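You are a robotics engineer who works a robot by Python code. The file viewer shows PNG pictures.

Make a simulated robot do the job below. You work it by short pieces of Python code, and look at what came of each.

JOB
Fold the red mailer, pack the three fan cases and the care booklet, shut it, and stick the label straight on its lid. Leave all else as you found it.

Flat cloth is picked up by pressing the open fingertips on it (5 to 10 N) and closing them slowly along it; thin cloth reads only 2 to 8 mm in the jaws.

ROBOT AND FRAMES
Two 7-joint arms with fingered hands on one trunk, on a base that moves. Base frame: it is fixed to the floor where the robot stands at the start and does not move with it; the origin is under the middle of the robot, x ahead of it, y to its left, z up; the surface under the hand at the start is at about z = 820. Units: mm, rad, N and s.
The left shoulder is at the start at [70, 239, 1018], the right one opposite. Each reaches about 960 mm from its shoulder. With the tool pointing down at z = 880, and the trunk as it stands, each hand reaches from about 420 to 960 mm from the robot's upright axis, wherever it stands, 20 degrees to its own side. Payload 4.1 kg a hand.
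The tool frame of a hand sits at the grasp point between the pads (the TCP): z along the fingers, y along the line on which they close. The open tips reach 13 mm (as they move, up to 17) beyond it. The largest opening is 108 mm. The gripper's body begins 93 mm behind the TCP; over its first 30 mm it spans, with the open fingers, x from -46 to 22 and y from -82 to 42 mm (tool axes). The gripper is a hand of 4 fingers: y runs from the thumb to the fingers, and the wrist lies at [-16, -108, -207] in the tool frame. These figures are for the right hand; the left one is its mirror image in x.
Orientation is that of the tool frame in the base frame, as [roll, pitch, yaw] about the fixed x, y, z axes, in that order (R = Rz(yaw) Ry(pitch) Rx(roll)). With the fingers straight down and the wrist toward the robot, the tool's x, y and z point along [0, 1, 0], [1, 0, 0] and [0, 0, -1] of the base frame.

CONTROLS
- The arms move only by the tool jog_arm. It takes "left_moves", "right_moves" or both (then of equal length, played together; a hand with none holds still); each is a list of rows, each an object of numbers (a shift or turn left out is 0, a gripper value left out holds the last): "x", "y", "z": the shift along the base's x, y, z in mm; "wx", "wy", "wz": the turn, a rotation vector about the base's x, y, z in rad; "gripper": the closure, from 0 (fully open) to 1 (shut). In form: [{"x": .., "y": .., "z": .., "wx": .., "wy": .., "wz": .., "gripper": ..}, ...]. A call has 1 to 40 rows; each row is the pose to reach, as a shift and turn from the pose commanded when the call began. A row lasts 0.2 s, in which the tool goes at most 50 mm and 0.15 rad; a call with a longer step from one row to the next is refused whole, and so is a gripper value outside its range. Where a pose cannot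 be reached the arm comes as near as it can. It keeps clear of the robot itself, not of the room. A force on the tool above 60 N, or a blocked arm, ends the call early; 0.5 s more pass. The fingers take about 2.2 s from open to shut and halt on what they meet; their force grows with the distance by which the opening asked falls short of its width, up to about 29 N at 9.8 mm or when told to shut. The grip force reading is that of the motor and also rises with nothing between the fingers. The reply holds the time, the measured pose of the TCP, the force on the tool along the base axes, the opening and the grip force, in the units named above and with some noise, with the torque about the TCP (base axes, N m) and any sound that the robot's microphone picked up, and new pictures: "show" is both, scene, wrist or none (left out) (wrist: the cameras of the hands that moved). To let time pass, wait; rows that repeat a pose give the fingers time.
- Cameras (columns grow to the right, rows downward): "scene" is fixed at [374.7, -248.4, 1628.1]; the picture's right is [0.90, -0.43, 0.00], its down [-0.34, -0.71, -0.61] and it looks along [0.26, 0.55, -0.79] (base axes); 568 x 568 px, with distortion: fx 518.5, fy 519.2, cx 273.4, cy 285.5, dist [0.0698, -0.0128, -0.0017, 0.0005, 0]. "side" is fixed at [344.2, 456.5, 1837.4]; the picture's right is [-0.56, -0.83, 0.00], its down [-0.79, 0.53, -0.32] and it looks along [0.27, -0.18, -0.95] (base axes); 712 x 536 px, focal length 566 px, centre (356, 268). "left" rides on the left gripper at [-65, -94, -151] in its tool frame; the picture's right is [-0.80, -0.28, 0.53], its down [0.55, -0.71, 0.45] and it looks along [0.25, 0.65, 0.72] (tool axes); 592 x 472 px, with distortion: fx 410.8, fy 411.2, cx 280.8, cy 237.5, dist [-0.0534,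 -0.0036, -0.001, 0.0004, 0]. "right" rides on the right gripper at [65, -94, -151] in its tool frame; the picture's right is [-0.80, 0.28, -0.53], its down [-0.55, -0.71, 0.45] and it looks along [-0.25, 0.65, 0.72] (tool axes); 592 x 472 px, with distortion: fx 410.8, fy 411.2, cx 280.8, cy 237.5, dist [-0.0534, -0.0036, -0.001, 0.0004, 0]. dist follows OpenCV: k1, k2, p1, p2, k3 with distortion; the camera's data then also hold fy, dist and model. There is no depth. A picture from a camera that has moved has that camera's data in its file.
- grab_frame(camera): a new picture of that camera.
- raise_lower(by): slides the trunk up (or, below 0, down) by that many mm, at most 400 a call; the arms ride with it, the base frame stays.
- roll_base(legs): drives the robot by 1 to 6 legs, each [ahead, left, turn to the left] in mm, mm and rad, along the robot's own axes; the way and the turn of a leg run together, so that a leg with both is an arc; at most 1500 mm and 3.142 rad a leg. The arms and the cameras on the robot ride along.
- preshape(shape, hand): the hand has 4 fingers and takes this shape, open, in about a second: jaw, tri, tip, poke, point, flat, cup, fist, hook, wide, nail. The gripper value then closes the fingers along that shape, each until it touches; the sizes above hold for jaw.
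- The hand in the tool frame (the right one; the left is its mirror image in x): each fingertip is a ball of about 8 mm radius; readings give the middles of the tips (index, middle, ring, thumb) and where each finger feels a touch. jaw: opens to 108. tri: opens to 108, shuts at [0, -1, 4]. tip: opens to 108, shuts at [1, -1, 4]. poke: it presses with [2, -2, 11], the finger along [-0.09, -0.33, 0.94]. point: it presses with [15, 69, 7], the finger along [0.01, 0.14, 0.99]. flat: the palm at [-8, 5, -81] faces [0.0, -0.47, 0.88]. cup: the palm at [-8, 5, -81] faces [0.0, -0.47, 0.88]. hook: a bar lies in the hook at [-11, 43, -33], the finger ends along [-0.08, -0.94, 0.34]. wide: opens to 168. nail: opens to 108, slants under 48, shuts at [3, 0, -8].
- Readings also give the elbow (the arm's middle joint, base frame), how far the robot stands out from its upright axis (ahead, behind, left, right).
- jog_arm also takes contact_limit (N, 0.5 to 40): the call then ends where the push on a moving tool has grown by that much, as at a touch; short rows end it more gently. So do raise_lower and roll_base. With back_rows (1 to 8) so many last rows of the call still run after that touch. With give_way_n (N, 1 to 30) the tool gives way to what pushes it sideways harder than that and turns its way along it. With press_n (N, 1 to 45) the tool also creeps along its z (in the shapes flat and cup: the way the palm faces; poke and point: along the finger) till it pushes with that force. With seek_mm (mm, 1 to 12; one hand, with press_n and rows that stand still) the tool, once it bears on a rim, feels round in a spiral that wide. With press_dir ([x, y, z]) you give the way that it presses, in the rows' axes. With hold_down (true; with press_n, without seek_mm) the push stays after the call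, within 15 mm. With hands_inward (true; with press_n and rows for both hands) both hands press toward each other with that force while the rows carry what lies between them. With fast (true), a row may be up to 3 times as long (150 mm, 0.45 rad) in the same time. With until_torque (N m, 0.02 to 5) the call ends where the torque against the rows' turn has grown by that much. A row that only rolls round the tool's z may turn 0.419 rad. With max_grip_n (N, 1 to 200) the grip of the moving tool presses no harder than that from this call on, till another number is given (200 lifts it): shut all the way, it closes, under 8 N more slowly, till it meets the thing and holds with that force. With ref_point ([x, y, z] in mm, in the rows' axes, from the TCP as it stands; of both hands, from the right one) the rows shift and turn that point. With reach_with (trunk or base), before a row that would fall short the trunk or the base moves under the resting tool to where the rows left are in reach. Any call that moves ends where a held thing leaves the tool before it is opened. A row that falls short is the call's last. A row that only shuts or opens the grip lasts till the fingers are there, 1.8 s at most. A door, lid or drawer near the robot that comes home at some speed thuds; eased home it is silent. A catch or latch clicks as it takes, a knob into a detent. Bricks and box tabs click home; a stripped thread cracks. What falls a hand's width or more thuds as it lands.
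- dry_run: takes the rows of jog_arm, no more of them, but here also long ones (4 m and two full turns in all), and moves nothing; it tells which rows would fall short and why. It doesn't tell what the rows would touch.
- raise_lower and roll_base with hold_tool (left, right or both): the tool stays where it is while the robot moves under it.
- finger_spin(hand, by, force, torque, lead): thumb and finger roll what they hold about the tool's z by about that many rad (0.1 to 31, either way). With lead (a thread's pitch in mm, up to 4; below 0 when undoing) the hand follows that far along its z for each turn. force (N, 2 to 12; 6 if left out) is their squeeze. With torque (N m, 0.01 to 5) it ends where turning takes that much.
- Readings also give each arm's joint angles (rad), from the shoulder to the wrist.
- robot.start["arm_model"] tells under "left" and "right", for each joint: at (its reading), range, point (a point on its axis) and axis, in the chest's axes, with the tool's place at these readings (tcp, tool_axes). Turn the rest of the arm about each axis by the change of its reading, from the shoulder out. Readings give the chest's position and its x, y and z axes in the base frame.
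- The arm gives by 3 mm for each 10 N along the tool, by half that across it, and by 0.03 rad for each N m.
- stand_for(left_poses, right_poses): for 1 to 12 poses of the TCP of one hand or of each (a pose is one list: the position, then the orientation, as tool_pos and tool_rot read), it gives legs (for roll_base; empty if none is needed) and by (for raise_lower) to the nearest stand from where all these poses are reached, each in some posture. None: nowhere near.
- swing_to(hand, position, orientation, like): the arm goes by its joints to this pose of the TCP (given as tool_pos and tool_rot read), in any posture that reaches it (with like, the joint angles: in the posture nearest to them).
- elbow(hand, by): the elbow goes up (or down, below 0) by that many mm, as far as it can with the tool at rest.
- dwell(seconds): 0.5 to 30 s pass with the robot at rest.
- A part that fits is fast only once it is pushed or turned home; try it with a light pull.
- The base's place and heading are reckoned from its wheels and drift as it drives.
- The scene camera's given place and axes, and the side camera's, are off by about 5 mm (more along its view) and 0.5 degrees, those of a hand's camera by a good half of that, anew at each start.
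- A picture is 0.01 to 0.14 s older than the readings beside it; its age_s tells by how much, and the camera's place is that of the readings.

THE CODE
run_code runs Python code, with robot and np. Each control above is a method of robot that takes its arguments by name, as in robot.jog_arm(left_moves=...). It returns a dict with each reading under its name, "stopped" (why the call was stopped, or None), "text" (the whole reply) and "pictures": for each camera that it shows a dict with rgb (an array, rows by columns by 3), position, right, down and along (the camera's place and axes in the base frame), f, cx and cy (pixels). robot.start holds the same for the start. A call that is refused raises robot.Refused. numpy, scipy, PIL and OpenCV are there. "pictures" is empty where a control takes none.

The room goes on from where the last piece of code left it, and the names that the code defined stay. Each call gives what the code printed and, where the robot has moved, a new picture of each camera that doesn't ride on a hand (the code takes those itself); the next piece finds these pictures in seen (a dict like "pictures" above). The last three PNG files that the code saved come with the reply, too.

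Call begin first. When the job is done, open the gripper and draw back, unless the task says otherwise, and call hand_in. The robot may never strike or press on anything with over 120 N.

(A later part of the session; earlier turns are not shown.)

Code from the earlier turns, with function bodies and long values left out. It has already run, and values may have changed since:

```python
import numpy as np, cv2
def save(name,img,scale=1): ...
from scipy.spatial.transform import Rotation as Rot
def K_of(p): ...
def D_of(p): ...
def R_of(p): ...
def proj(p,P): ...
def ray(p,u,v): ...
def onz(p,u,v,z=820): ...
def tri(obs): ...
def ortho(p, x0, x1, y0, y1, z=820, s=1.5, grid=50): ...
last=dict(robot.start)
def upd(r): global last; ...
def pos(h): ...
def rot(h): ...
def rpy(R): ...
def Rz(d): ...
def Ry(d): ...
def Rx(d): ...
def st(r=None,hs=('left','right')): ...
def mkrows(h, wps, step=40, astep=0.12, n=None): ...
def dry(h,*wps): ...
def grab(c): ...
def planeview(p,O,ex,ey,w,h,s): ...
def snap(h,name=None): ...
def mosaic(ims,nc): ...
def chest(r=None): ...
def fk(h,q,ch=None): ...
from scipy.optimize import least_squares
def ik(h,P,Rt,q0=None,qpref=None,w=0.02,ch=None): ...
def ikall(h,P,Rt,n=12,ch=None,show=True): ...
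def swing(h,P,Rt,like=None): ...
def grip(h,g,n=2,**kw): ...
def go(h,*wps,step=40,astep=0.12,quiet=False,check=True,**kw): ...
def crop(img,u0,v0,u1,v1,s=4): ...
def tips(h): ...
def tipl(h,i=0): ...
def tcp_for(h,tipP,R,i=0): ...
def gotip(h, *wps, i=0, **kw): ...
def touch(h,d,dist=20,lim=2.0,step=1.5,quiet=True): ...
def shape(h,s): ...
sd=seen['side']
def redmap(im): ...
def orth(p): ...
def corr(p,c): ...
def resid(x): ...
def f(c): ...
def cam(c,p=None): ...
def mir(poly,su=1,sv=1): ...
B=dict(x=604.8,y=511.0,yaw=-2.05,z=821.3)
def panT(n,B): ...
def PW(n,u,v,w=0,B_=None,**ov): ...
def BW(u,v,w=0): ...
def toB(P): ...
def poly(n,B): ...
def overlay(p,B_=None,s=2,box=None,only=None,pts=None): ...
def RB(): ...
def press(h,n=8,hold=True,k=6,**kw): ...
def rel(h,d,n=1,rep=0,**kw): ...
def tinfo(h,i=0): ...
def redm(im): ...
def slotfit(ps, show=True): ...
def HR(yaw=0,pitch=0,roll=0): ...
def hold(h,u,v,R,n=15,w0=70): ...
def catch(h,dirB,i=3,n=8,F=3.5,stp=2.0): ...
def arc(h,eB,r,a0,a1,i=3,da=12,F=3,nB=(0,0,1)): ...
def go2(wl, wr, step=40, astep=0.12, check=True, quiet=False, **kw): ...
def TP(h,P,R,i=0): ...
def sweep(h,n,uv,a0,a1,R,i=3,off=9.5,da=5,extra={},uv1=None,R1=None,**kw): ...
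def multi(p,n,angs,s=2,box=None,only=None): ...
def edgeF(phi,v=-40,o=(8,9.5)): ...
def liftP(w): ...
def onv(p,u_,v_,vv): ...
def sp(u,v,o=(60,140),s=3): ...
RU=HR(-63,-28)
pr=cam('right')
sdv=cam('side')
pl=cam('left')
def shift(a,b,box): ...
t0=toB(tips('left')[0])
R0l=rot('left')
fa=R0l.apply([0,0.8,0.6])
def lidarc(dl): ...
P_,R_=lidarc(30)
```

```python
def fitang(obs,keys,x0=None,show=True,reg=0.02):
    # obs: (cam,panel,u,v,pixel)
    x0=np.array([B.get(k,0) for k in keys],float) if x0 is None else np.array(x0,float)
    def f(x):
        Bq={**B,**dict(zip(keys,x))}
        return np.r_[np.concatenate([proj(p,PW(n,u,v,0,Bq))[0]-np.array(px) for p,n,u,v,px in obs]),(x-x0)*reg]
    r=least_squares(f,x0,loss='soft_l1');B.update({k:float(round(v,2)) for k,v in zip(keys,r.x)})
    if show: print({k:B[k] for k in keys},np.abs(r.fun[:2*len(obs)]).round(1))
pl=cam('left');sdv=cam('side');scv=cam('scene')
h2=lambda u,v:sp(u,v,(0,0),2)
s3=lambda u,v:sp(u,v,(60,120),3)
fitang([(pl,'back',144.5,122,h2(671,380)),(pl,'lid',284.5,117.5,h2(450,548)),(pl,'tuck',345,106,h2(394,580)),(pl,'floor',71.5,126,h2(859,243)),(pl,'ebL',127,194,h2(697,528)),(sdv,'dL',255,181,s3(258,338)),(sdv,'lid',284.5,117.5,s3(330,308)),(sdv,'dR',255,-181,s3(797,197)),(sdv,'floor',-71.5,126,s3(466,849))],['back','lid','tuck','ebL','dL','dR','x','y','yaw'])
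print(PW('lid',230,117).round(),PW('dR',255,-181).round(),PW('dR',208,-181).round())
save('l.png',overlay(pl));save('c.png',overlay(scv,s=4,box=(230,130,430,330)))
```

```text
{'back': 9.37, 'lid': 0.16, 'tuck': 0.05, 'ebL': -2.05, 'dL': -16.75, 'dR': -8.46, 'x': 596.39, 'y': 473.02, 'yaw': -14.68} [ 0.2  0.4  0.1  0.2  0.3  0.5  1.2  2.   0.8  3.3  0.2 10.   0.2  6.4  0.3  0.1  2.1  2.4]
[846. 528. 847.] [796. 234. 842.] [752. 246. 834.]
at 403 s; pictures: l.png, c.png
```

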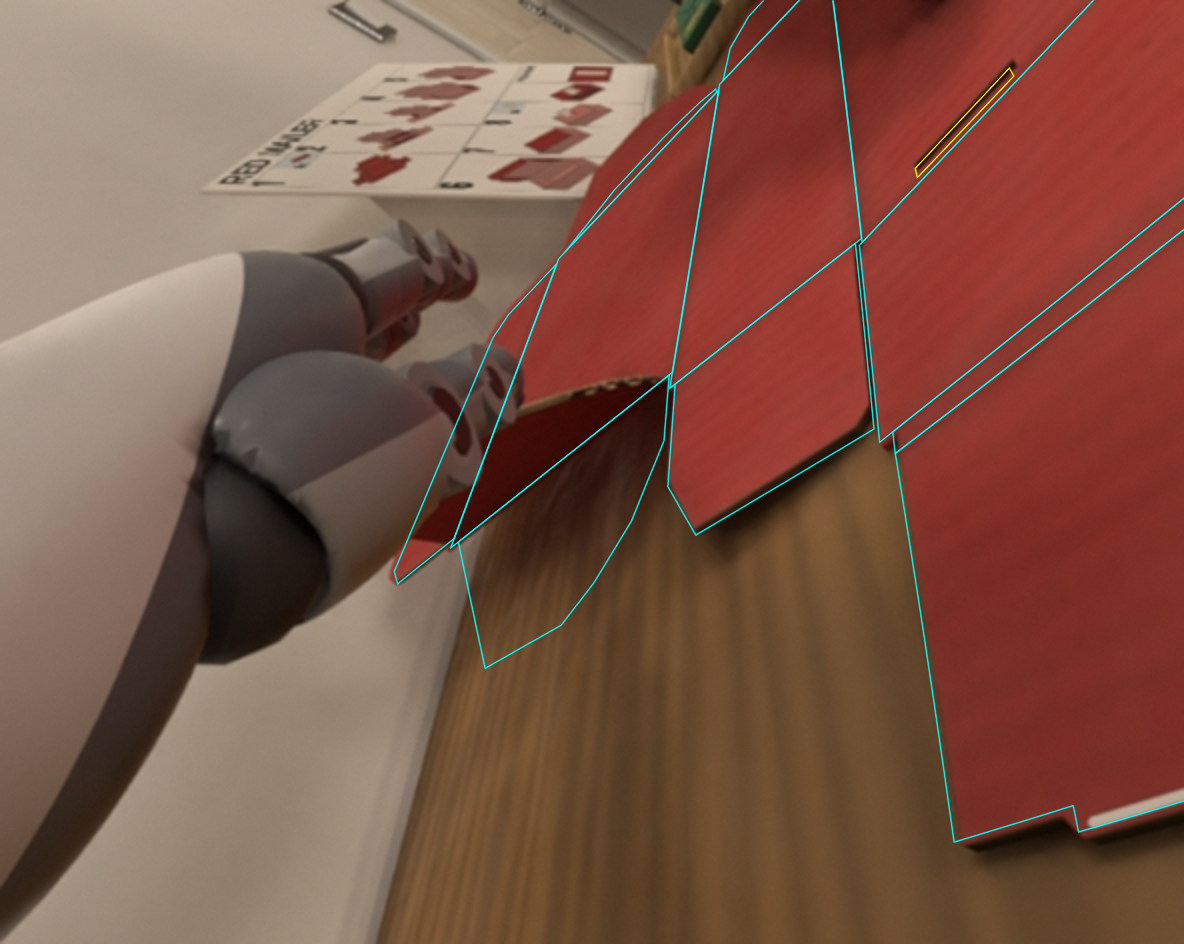

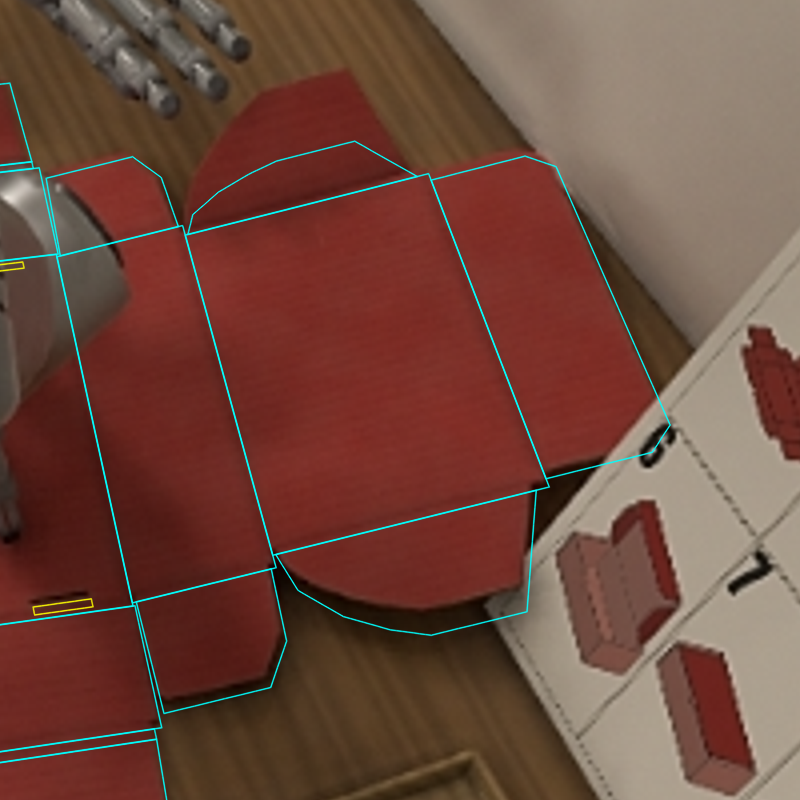

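```python
B.update(dL=45,dR=0,ebL=0,x=596.3,y=475.5)
press('right',12)
go('left',(pos('left')+[-20,90,50],HR(-70,-15)),quiet=True)
r=upd(robot.roll_base(legs=[[95,0,0]],hold_tool='both'));st(r);print(r['robot x, y, heading'],r['chest position'])
r=upd(robot.raise_lower(by=-60,hold_tool='both'));st(r);print(r['chest position'],r['right_joint angles'])
press('right',25);tinfo('right')
pl=cam('left');pr=cam('right');slotfit([pl,pr]);
save('l.png',overlay(pl));save('s.png',overlay(cam('side'),s=3,box=(60,120,460,470)))
```

```text
t 409.3 stopped: None sound: []
  left [770.5 746.  896.3] [165.1  -0.4   5.3] F [0.0, -0.4, -0.3] gap 0.0 gf 0.1
  right [596.3 461.5 832.8] [179.    0.4 169. ] F [2.0, -2.1, 12.6] gap 99.8 gf 0.9
[97.4, 498.7, -0.002] [102.9, 501.3, 1230.9]
t 410.8 stopped: None sound: []
  left [770.5 745.7 896.8] [165.1  -0.4   5.3] F [0.4, 1.9, -0.5] gap 0.0 gf 0.1
  right [596.  461.7 832.9] [179.1   0.4 169. ] F [2.7, -3.3, 11.5] gap 99.8 gf 0.9
[103.9, 501.9, 1170.4] [1.489, 0.927, -1.955, 2.185, 0.764, -0.354, 0.641]
right tip [-8.6 45.4  7.6] F [ 2.4 -1.4 26.7] touch [[8.4, 58.0, 10.4], [-8.0, 58.8, 11.2], None, [-4.6, -64.8, 8.8]]  []
fit [597.07 476.51 -14.72] 1953
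at 412 s; pictures: scene, side, l.png, s.png
```

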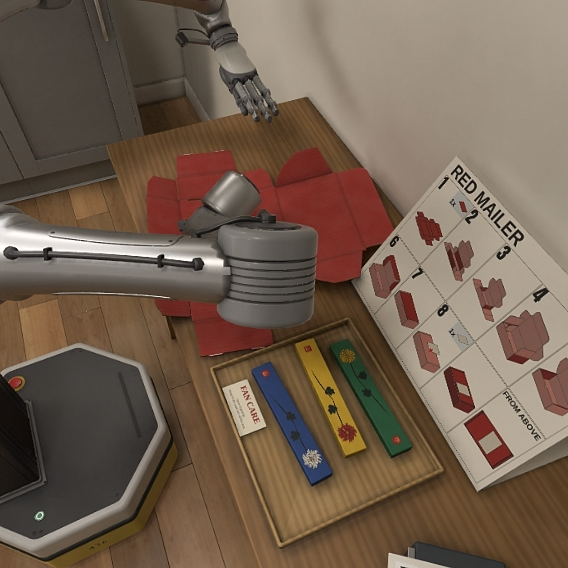

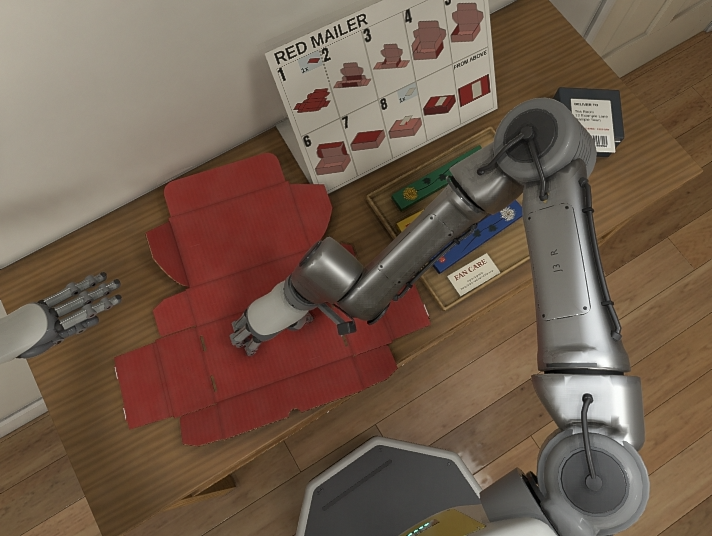

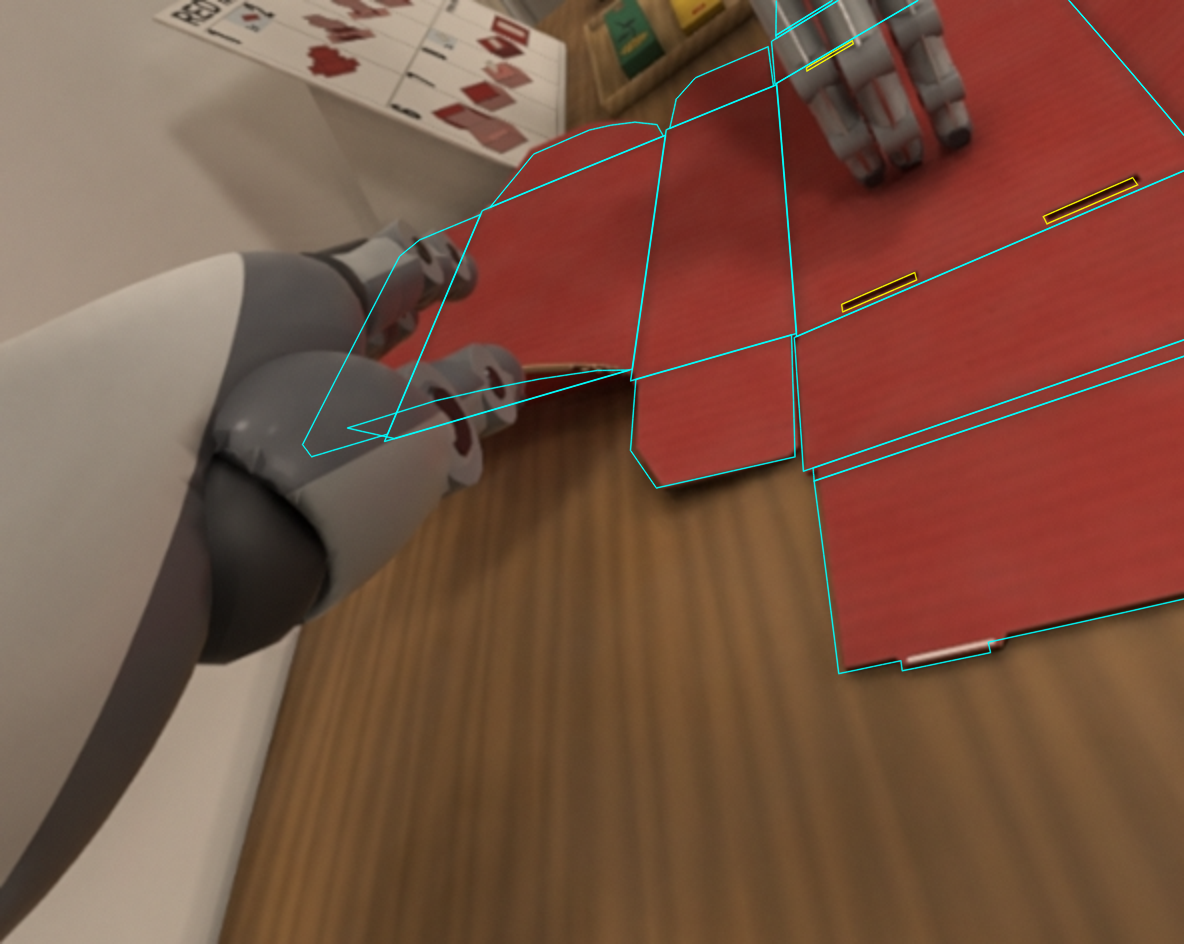

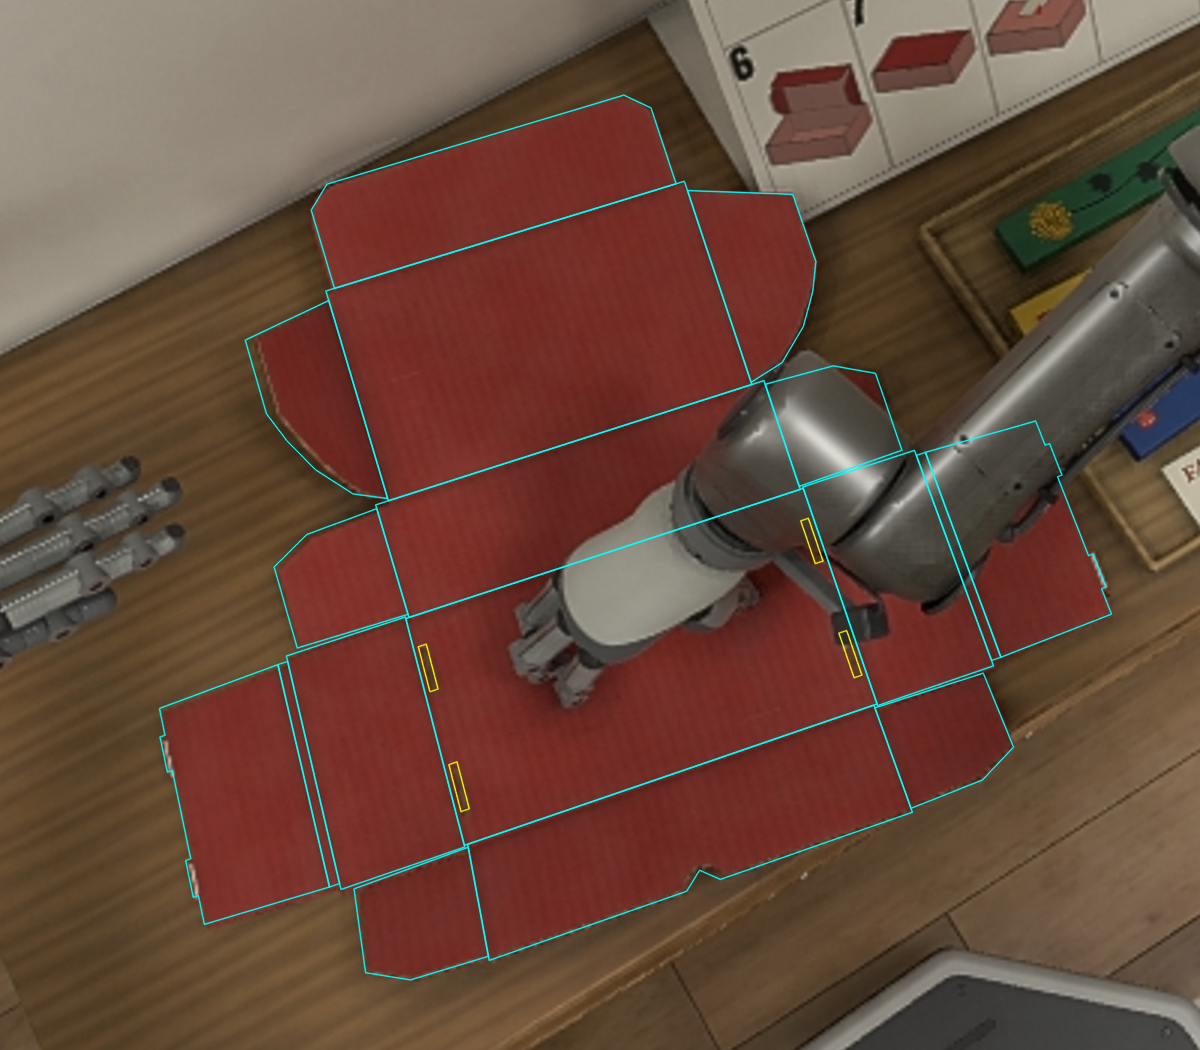

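```python
B['dL']=50
RU=HR(-68,-8)
gotip('left',(BW(225,205,40),RU),(BW(232,190,11),RU),i=1,step=12,quiet=True);print(toB(tips('left')).round(1));tinfo('left',1)
for P in [(243,150,11),(250,120,11),(253,108,11),(255,98,12)]:
    gotip('left',(BW(*P),RU),i=1,step=4,quiet=True);tinfo('left',1)
save('l.png',overlay(cam('left')))
```

```text
[[204.7 193.1  13.5]
 [232.8 191.9   9.1]
 [249.5 210.5  13.6]
 [185.2 238.3  10.2]]
left tip [232.8 191.9   9.1] F [-0.6 -0.1 -0.8] touch None  []
left tip [242.7 149.5  10.2] F [0.4 0.  0.8] touch None  []
left tip [251.6 119.   11.6] F [ 0.2 -0.1 -0.2] touch None  []
left tip [252.9 110.6  10.7] F [-0.7  3.9 -0.6] touch [[-14.8, 97.2, -42.3], None, None, None]  []
left tip [256.1  98.3  12.8] F [ 0.   1.9 -1.1] touch [[-17.4, 86.0, -56.3], None, None, None]  []
at 422 s; pictures: scene, side, l.png
```

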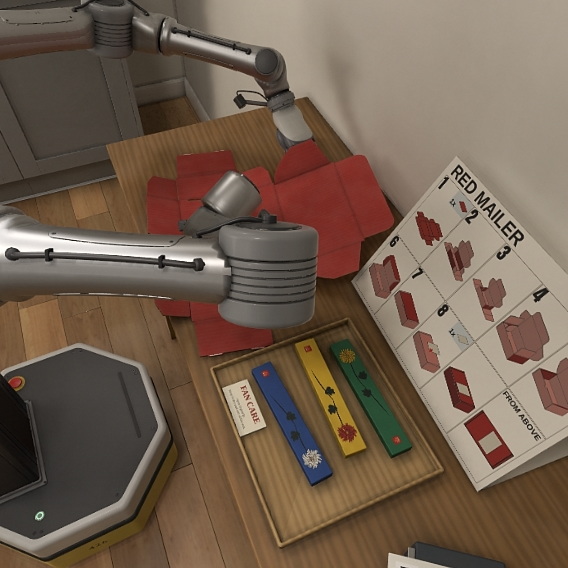

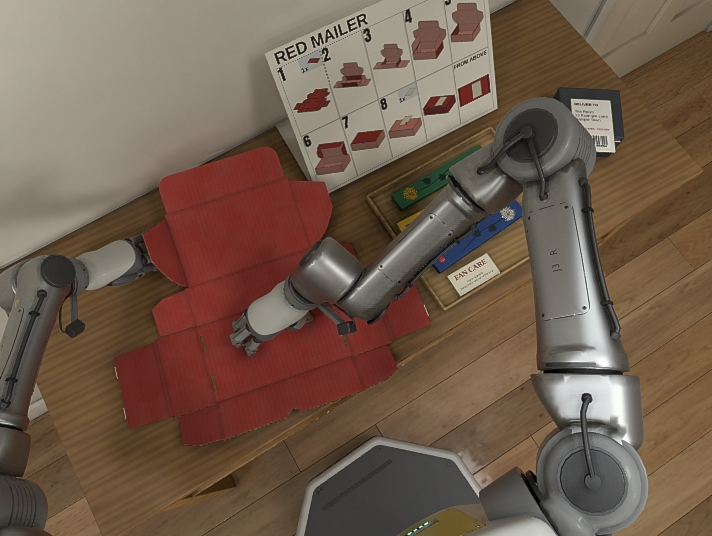

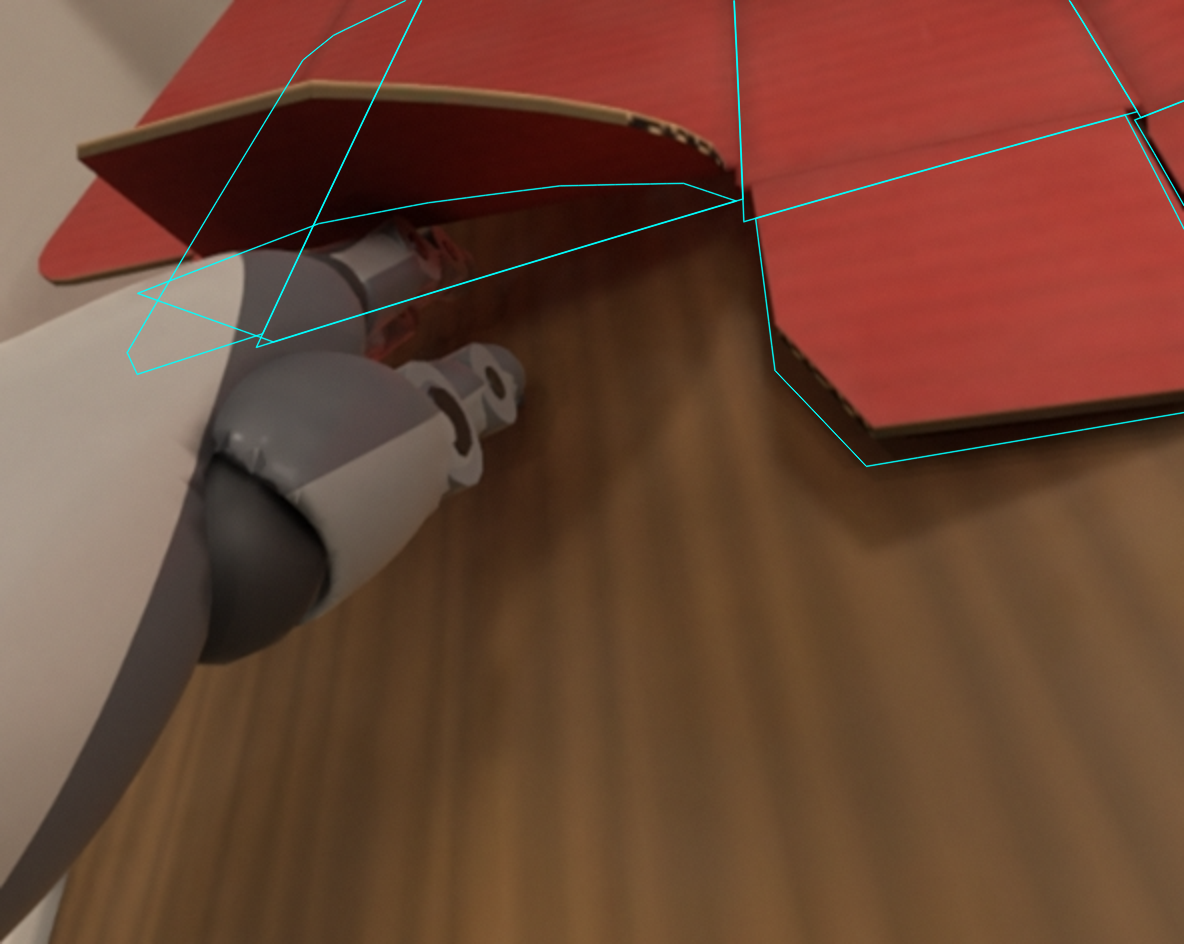

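```python
def backP(th,v=80,L=92,off=10):
    b=min(18,0.5*th);return PW('lid',144.5+L,v,-off,back=th,lid=b)
def backR(th): return HR(np.interp(th,[20,60,90,125],[-70,-90,-100,-105]),np.interp(th,[20,60,125],[-27,-25,-15]))
gotip('left',(BW(228,92,35),HR(-69,-18)),(backP(20),backR(20)),i=0,step=4,astep=0.03,quiet=True);tinfo('left',0)
for a0,a1 in ((20,35),(35,50),(50,62)):
    gotip('left',*[(backP(t),backR(t)) for t in list(np.linspace(a0,a1,7)[1:])+[a1]],i=0,quiet=True);tinfo('left',0)
save('l.png',overlay(cam('left'),{**B,'back':62,'lid':18}));save('s.png',overlay(cam('side'),{**B,'back':62,'lid':18},s=3,box=(60,120,460,470)))
```

```text
left tip [225.2  79.9  61. ] F [ 0.1  0.7 -2. ] touch [[-18.1, 74.5, -64.4], None, None, None]  []
left tip [197.2  80.5 107.9] F [ 1.8  1.4 -2. ] touch [[-18.8, 76.1, -61.4], None, None, None]  []
left tip [158.9  78.3 136.8] F [ 1.5  1.2 -2.3] touch [[-19.7, 76.2, -58.1], None, None, None]  []
left tip [130.9  81.7 153. ] F [ 2.  -0.9 -1.5] touch [[-19.6, 76.5, -56.9], None, None, None]  []
at 431 s; pictures: scene, side, l.png, s.png
```

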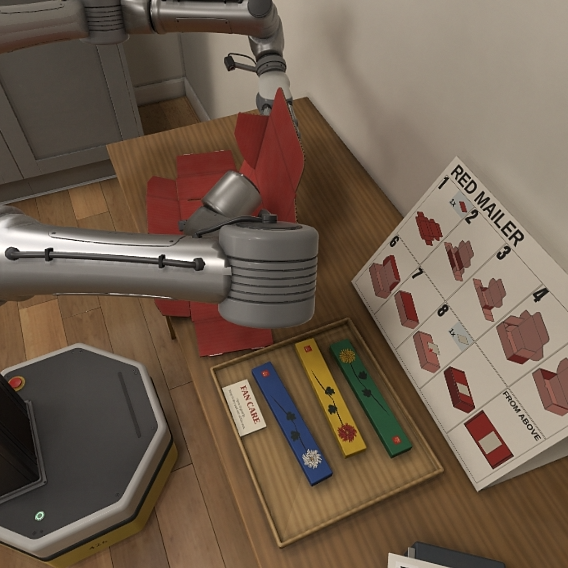

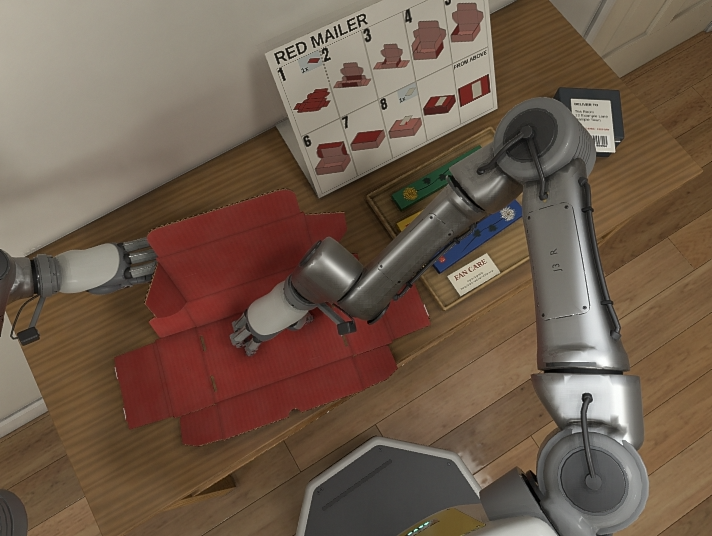

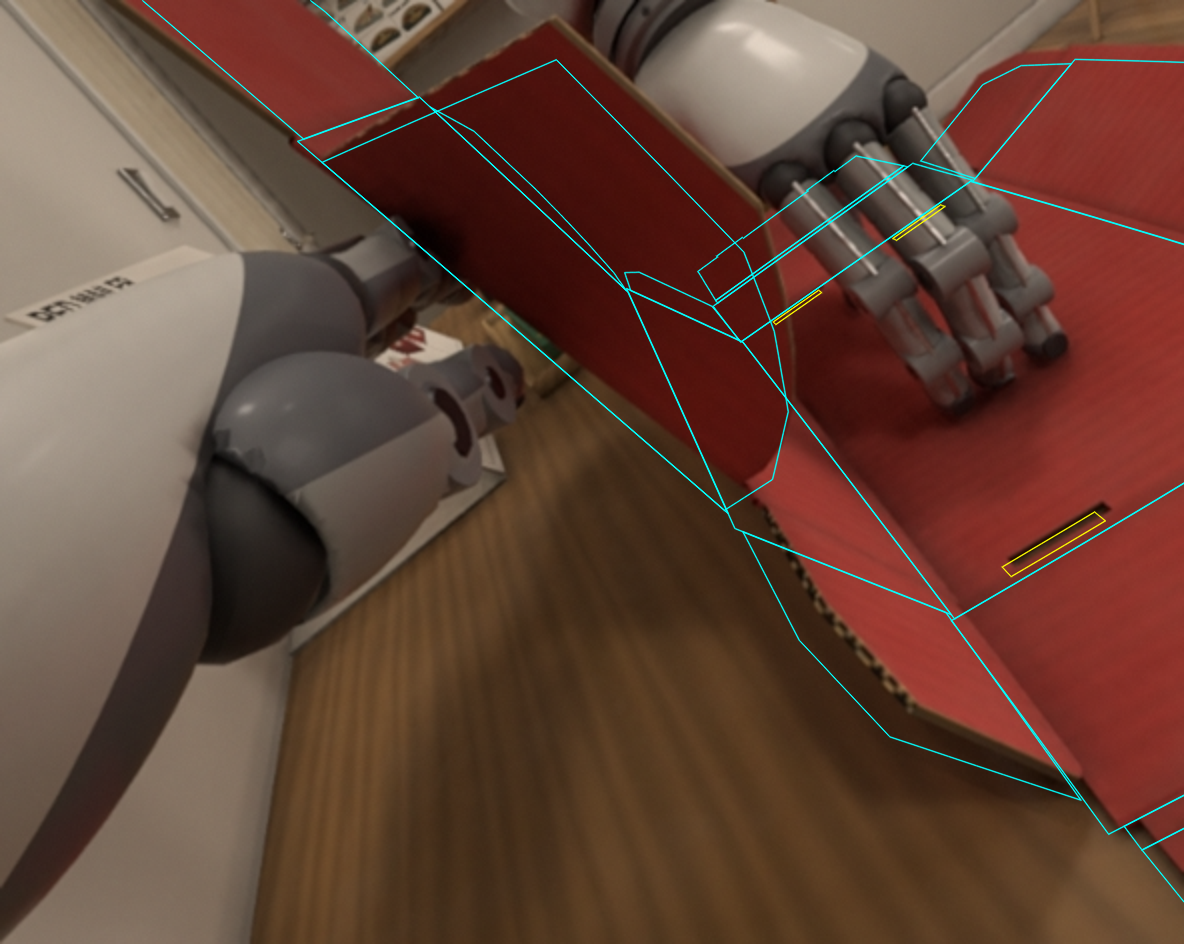

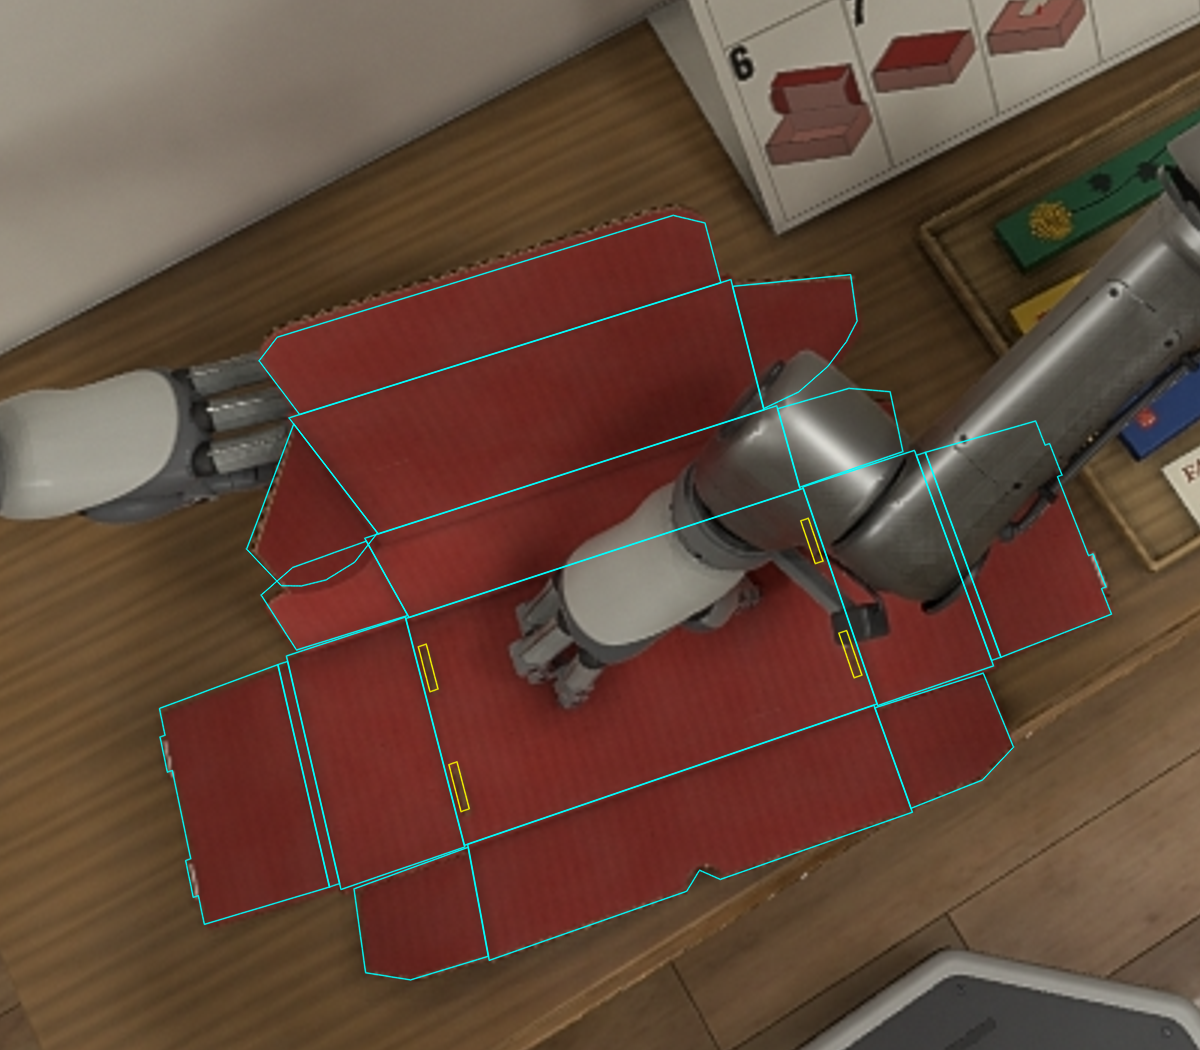

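```python
for a0,a1 in ((62,45),(45,32),(32,22),(22,16)):
    gotip('left',*[(backP(t),backR(t)) for t in list(np.linspace(a0,a1,5)[1:])+[a1]],i=0,quiet=True);tinfo('left',0)
    if 'left_touch' not in last['text']: break
print(a1)
rel('right',[0,0,110],n=6)
pr=cam('right');sdv=cam('side');pl=cam('left');slotfit([pr,pl])
save('l.png',multi(pl,'back',[25,30,35,40],only=['back','lid']));save('s.png',overlay(sdv,{**B,'back':32,'lid':0},s=3,box=(60,120,460,470)))
```

```text
left tip [174.7  79.7 128.5] F [ 1.3  1.3 -1.4] touch [[-19.9, 76.9, -59.9], None, None, None]  []
left tip [204.3  78.3  98.8] F [0.  0.3 0.5] touch [[-18.7, 71.2, -57.2], None, None, None]  []
left tip [219.6  80.5  71.4] F [-0.2  0.6  0.7] touch None  []
22
fit [596.96 478.84 -14.61] 1025
at 438 s; pictures: scene, side, l.png, s.png
```

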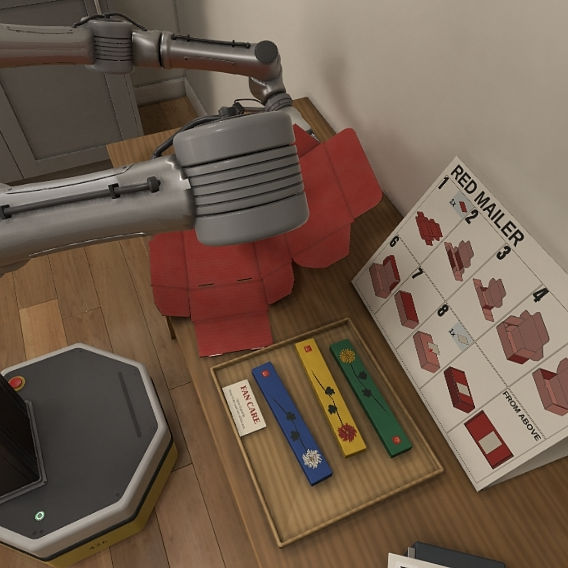

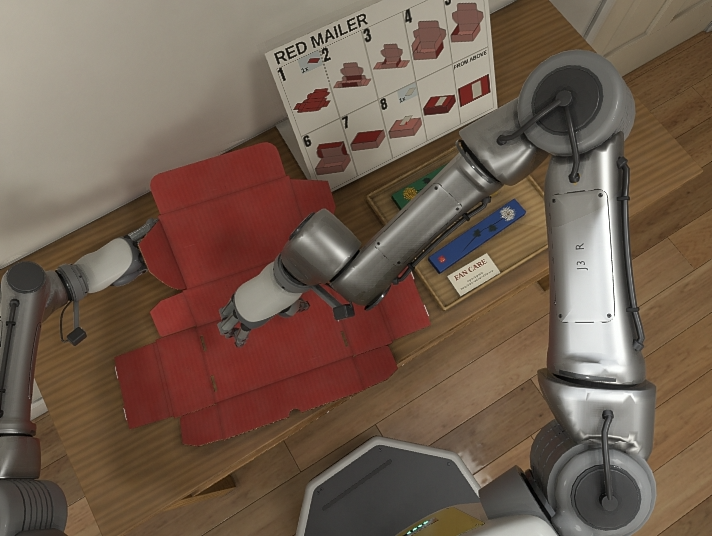

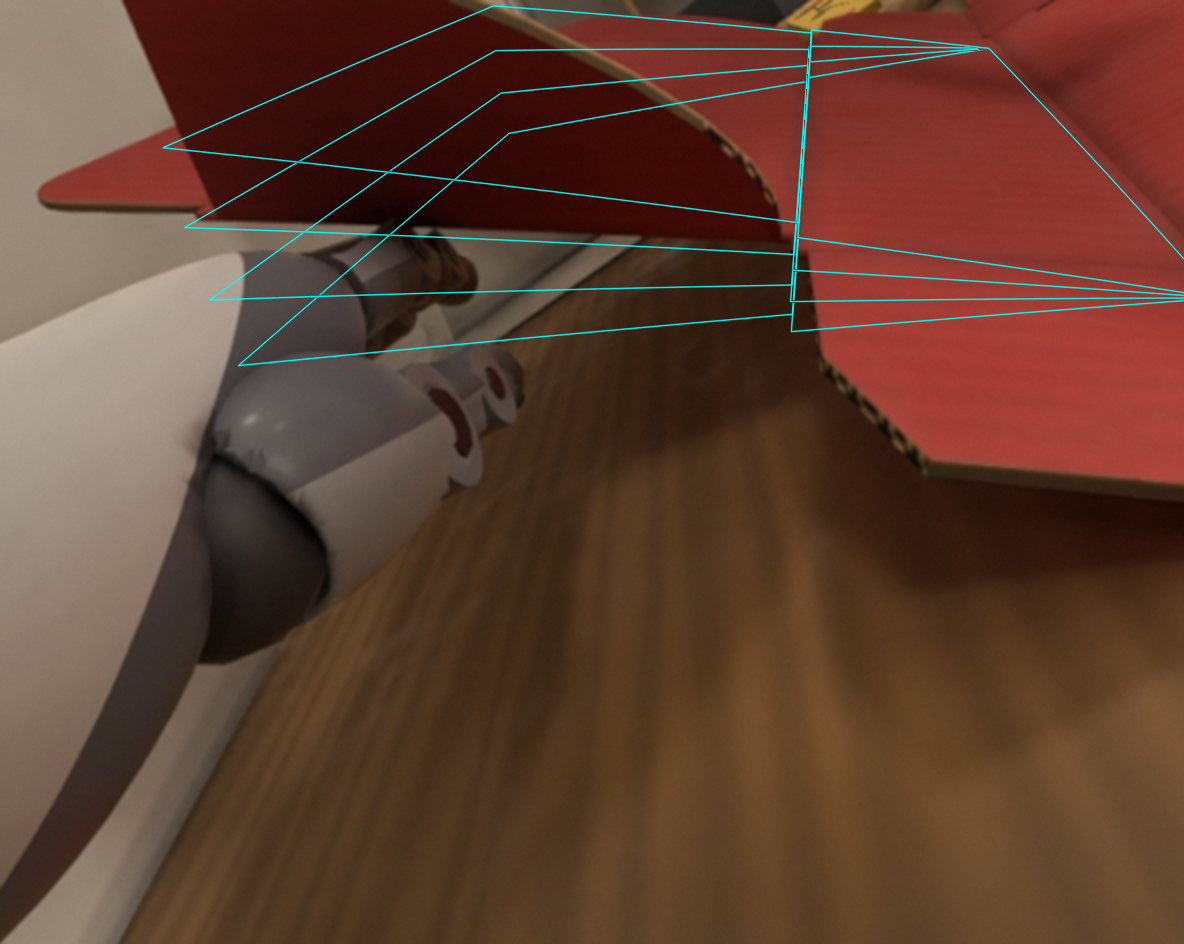

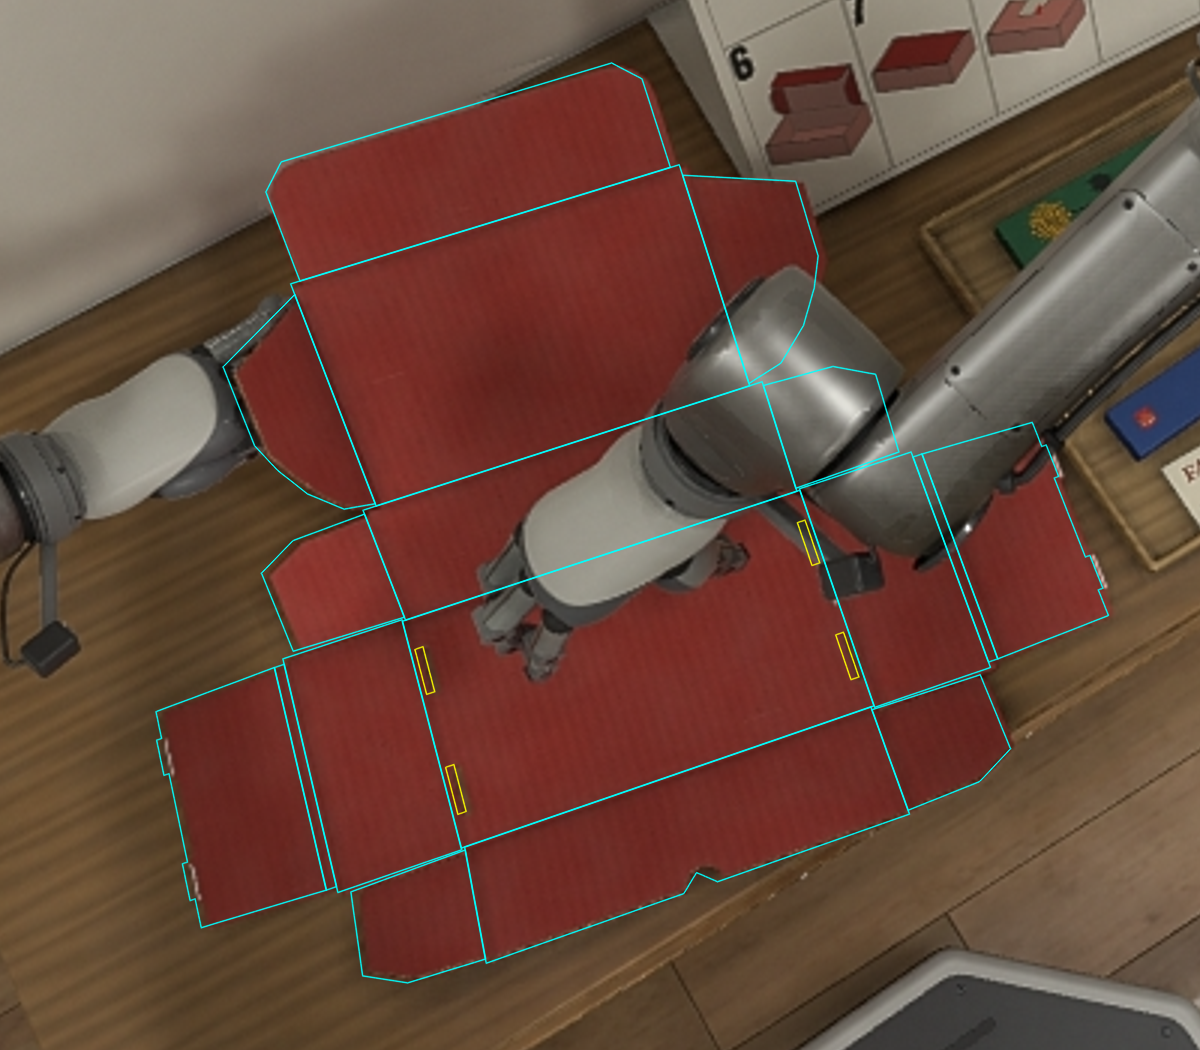

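```python
B.update(back=37,lid=-2,y=477.5)
shape('right','flat');print(last['right_fingertips'],last['right_joint angles'])
for yw in (15,30,45,60):
    R_=HR(yw,-7);q,e,a,pts=ik('right',tcp_for('right',BW(15,0,10),R_,1),R_);print(yw,q.round(2),round(e,1),pts[3].round(),toB(pts[5]).round(),toB(tcp_for('right',BW(15,0,10),R_,1)+R_.apply([65,-94,-151])).round())
    dry('right',TP('right',BW(15,0,70),R_,1),TP('right',BW(15,0,10),R_,1))
```

```text
[[12.1, 104.8, -27.0], [-11.9, 115.5, -20.8], [-34.5, 106.5, -25.9], [14.5, 53.6, -29.9]] [1.834, 0.981, -2.059, 2.297, 1.082, -0.286, 0.567]
15 [ 1.    0.49 -1.83  2.41  0.1  -1.95  2.09] 0.0 [506. 159. 990.] [-220.  -68.  168.] [-221.   16.  114.]
every row is in reach
right fingertips at the last pose, as now bent (base frame): [[598.0, 498.0, 837.0], [610.0, 473.0, 832.0], [601.0, 450.0, 836.0], [547.0, 498.0, 833.0]]
30 [ 0.67  0.66 -1.56  2.45 -0.13 -1.68  1.51] 0.0 [412.  74. 929.] [-195. -126.  168.] [-217.  -45.  114.]
every row is in reach
right fingertips at the last pose, as now bent (base frame): [[592.0, 494.0, 837.0], [610.0, 473.0, 832.0], [607.0, 448.0, 836.0], [543.0, 481.0, 833.0]]
45 [ 1.02  0.91 -1.91  2.46 -0.14 -1.26  1.68] 0.0 [ 465.   23. 1063.] [-155. -176.  168.] [-198. -104.  114.]
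right hand would fall short: row 3 (row 3: joint 3, 4 at its end (1 is at the shoulder); short by 12.0 mm and 0.087 rad; another posture of the arm reaches the last pose; with reach_with the robot looks for a place from which the rows are in reach)
right fingertips at the last pose, as now bent (base frame): [[588.0, 488.0, 837.0], [610.0, 473.0, 832.0], [614.0, 448.0, 836.0], [543.0, 463.0, 833.0]]
60 [ 0.88  1.08 -1.7   2.42 -0.03 -0.88  1.29] 0.0 [ 411.  -30. 1069.] [-103. -214.  168.] [-164. -155.  114.]
every row is in reach
right fingertips at the last pose, as now bent (base frame): [[584.0, 482.0, 837.0], [610.0, 473.0, 832.0], [620.0, 450.0, 836.0], [548.0, 446.0, 833.0]]
at 439 s; pictures: scene, side
```

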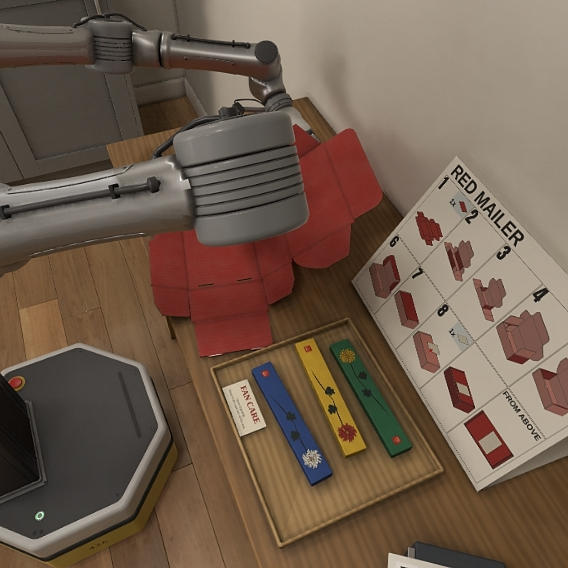

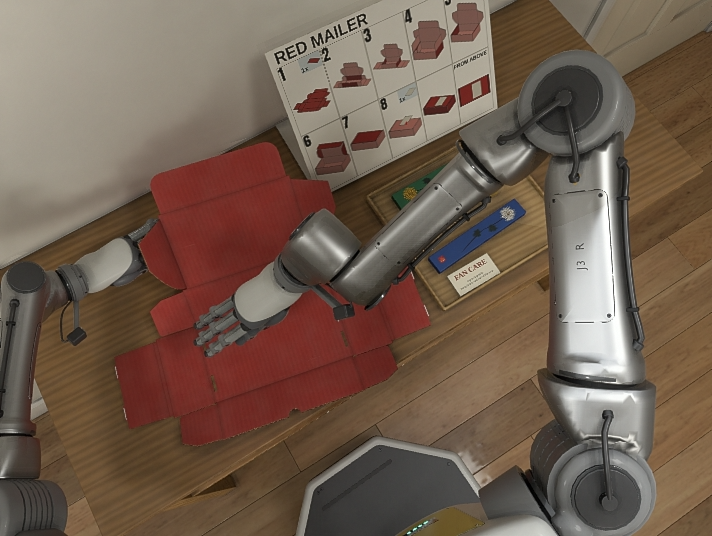

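```python
r=upd(robot.raise_lower(by=40,hold_tool='both'))
RHf=HR(20,-6)
gotip('right',(BW(15,0,80),RHf),(BW(15,0,18),RHf),i=1,step=25,quiet=True);print(last['right_elbow'],last['right_joint angles'])
touch('right',[0,0,-1],15,lim=3);press('right',18);print(toB(tips('right')).round());tinfo('right',1)
def backP(th,v=75,L=85,off=10):
    return PW('lid',144.5+L,v,-off,back=th,lid=10)
def backR(th): return HR(np.interp(th,[20,60,90,125],[-70,-92,-103,-108]),np.interp(th,[20,60,125],[-27,-25,-15]))
for a0,a1 in ((25,50),(50,70),(70,90),(90,108)):
    gotip('left',*[(backP(t),backR(t)) for t in list(np.linspace(a0,a1,8)[1:])+[a1]],i=0,quiet=True);tinfo('left',0)
save('l.png',overlay(cam('left'),{**B,'back':108,'lid':10}));save('r.png',overlay(cam('right'),{**B,'back':108,'lid':10}))
```

```text
[433.7, 116.7, 963.5] [0.731, 0.548, -1.665, 2.347, -0.105, -1.822, 1.751]
[[ -3.  16.  10.]
 [ 16.  -2.   8.]
 [ 14. -27.   9.]
 [-49.   2.  10.]]
right tip [16.2 -1.9  8.2] F [-0.8 -2.7 14.3] touch [None, [-12.0, 116.5, -17.9], [-35.0, 105.3, -19.7], [20.3, 60.6, -26.6]]  []
left tip [168.5  75.4 133.5] F [0.5 0.1 0. ] touch [[-21.5, 76.0, -65.1], None, None, None]  []
left tip [121.3  77.7 147.9] F [ 1.4 -1.  -1.4] touch [[-21.1, 75.6, -63.5], None, None, None]  []
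left tip [ 67.5  70.9 159. ] F [ 2.3 -0.9 -1. ] touch [[-18.1, 106.0, -26.2], None, None, None]  []
left tip [ 18.2  77.3 148.3] F [ 1.1 -1.2  0.5] touch [[-17.5, 103.3, -23.8], None, None, None]  []
at 457 s; pictures: scene, side, l.png, r.png
```

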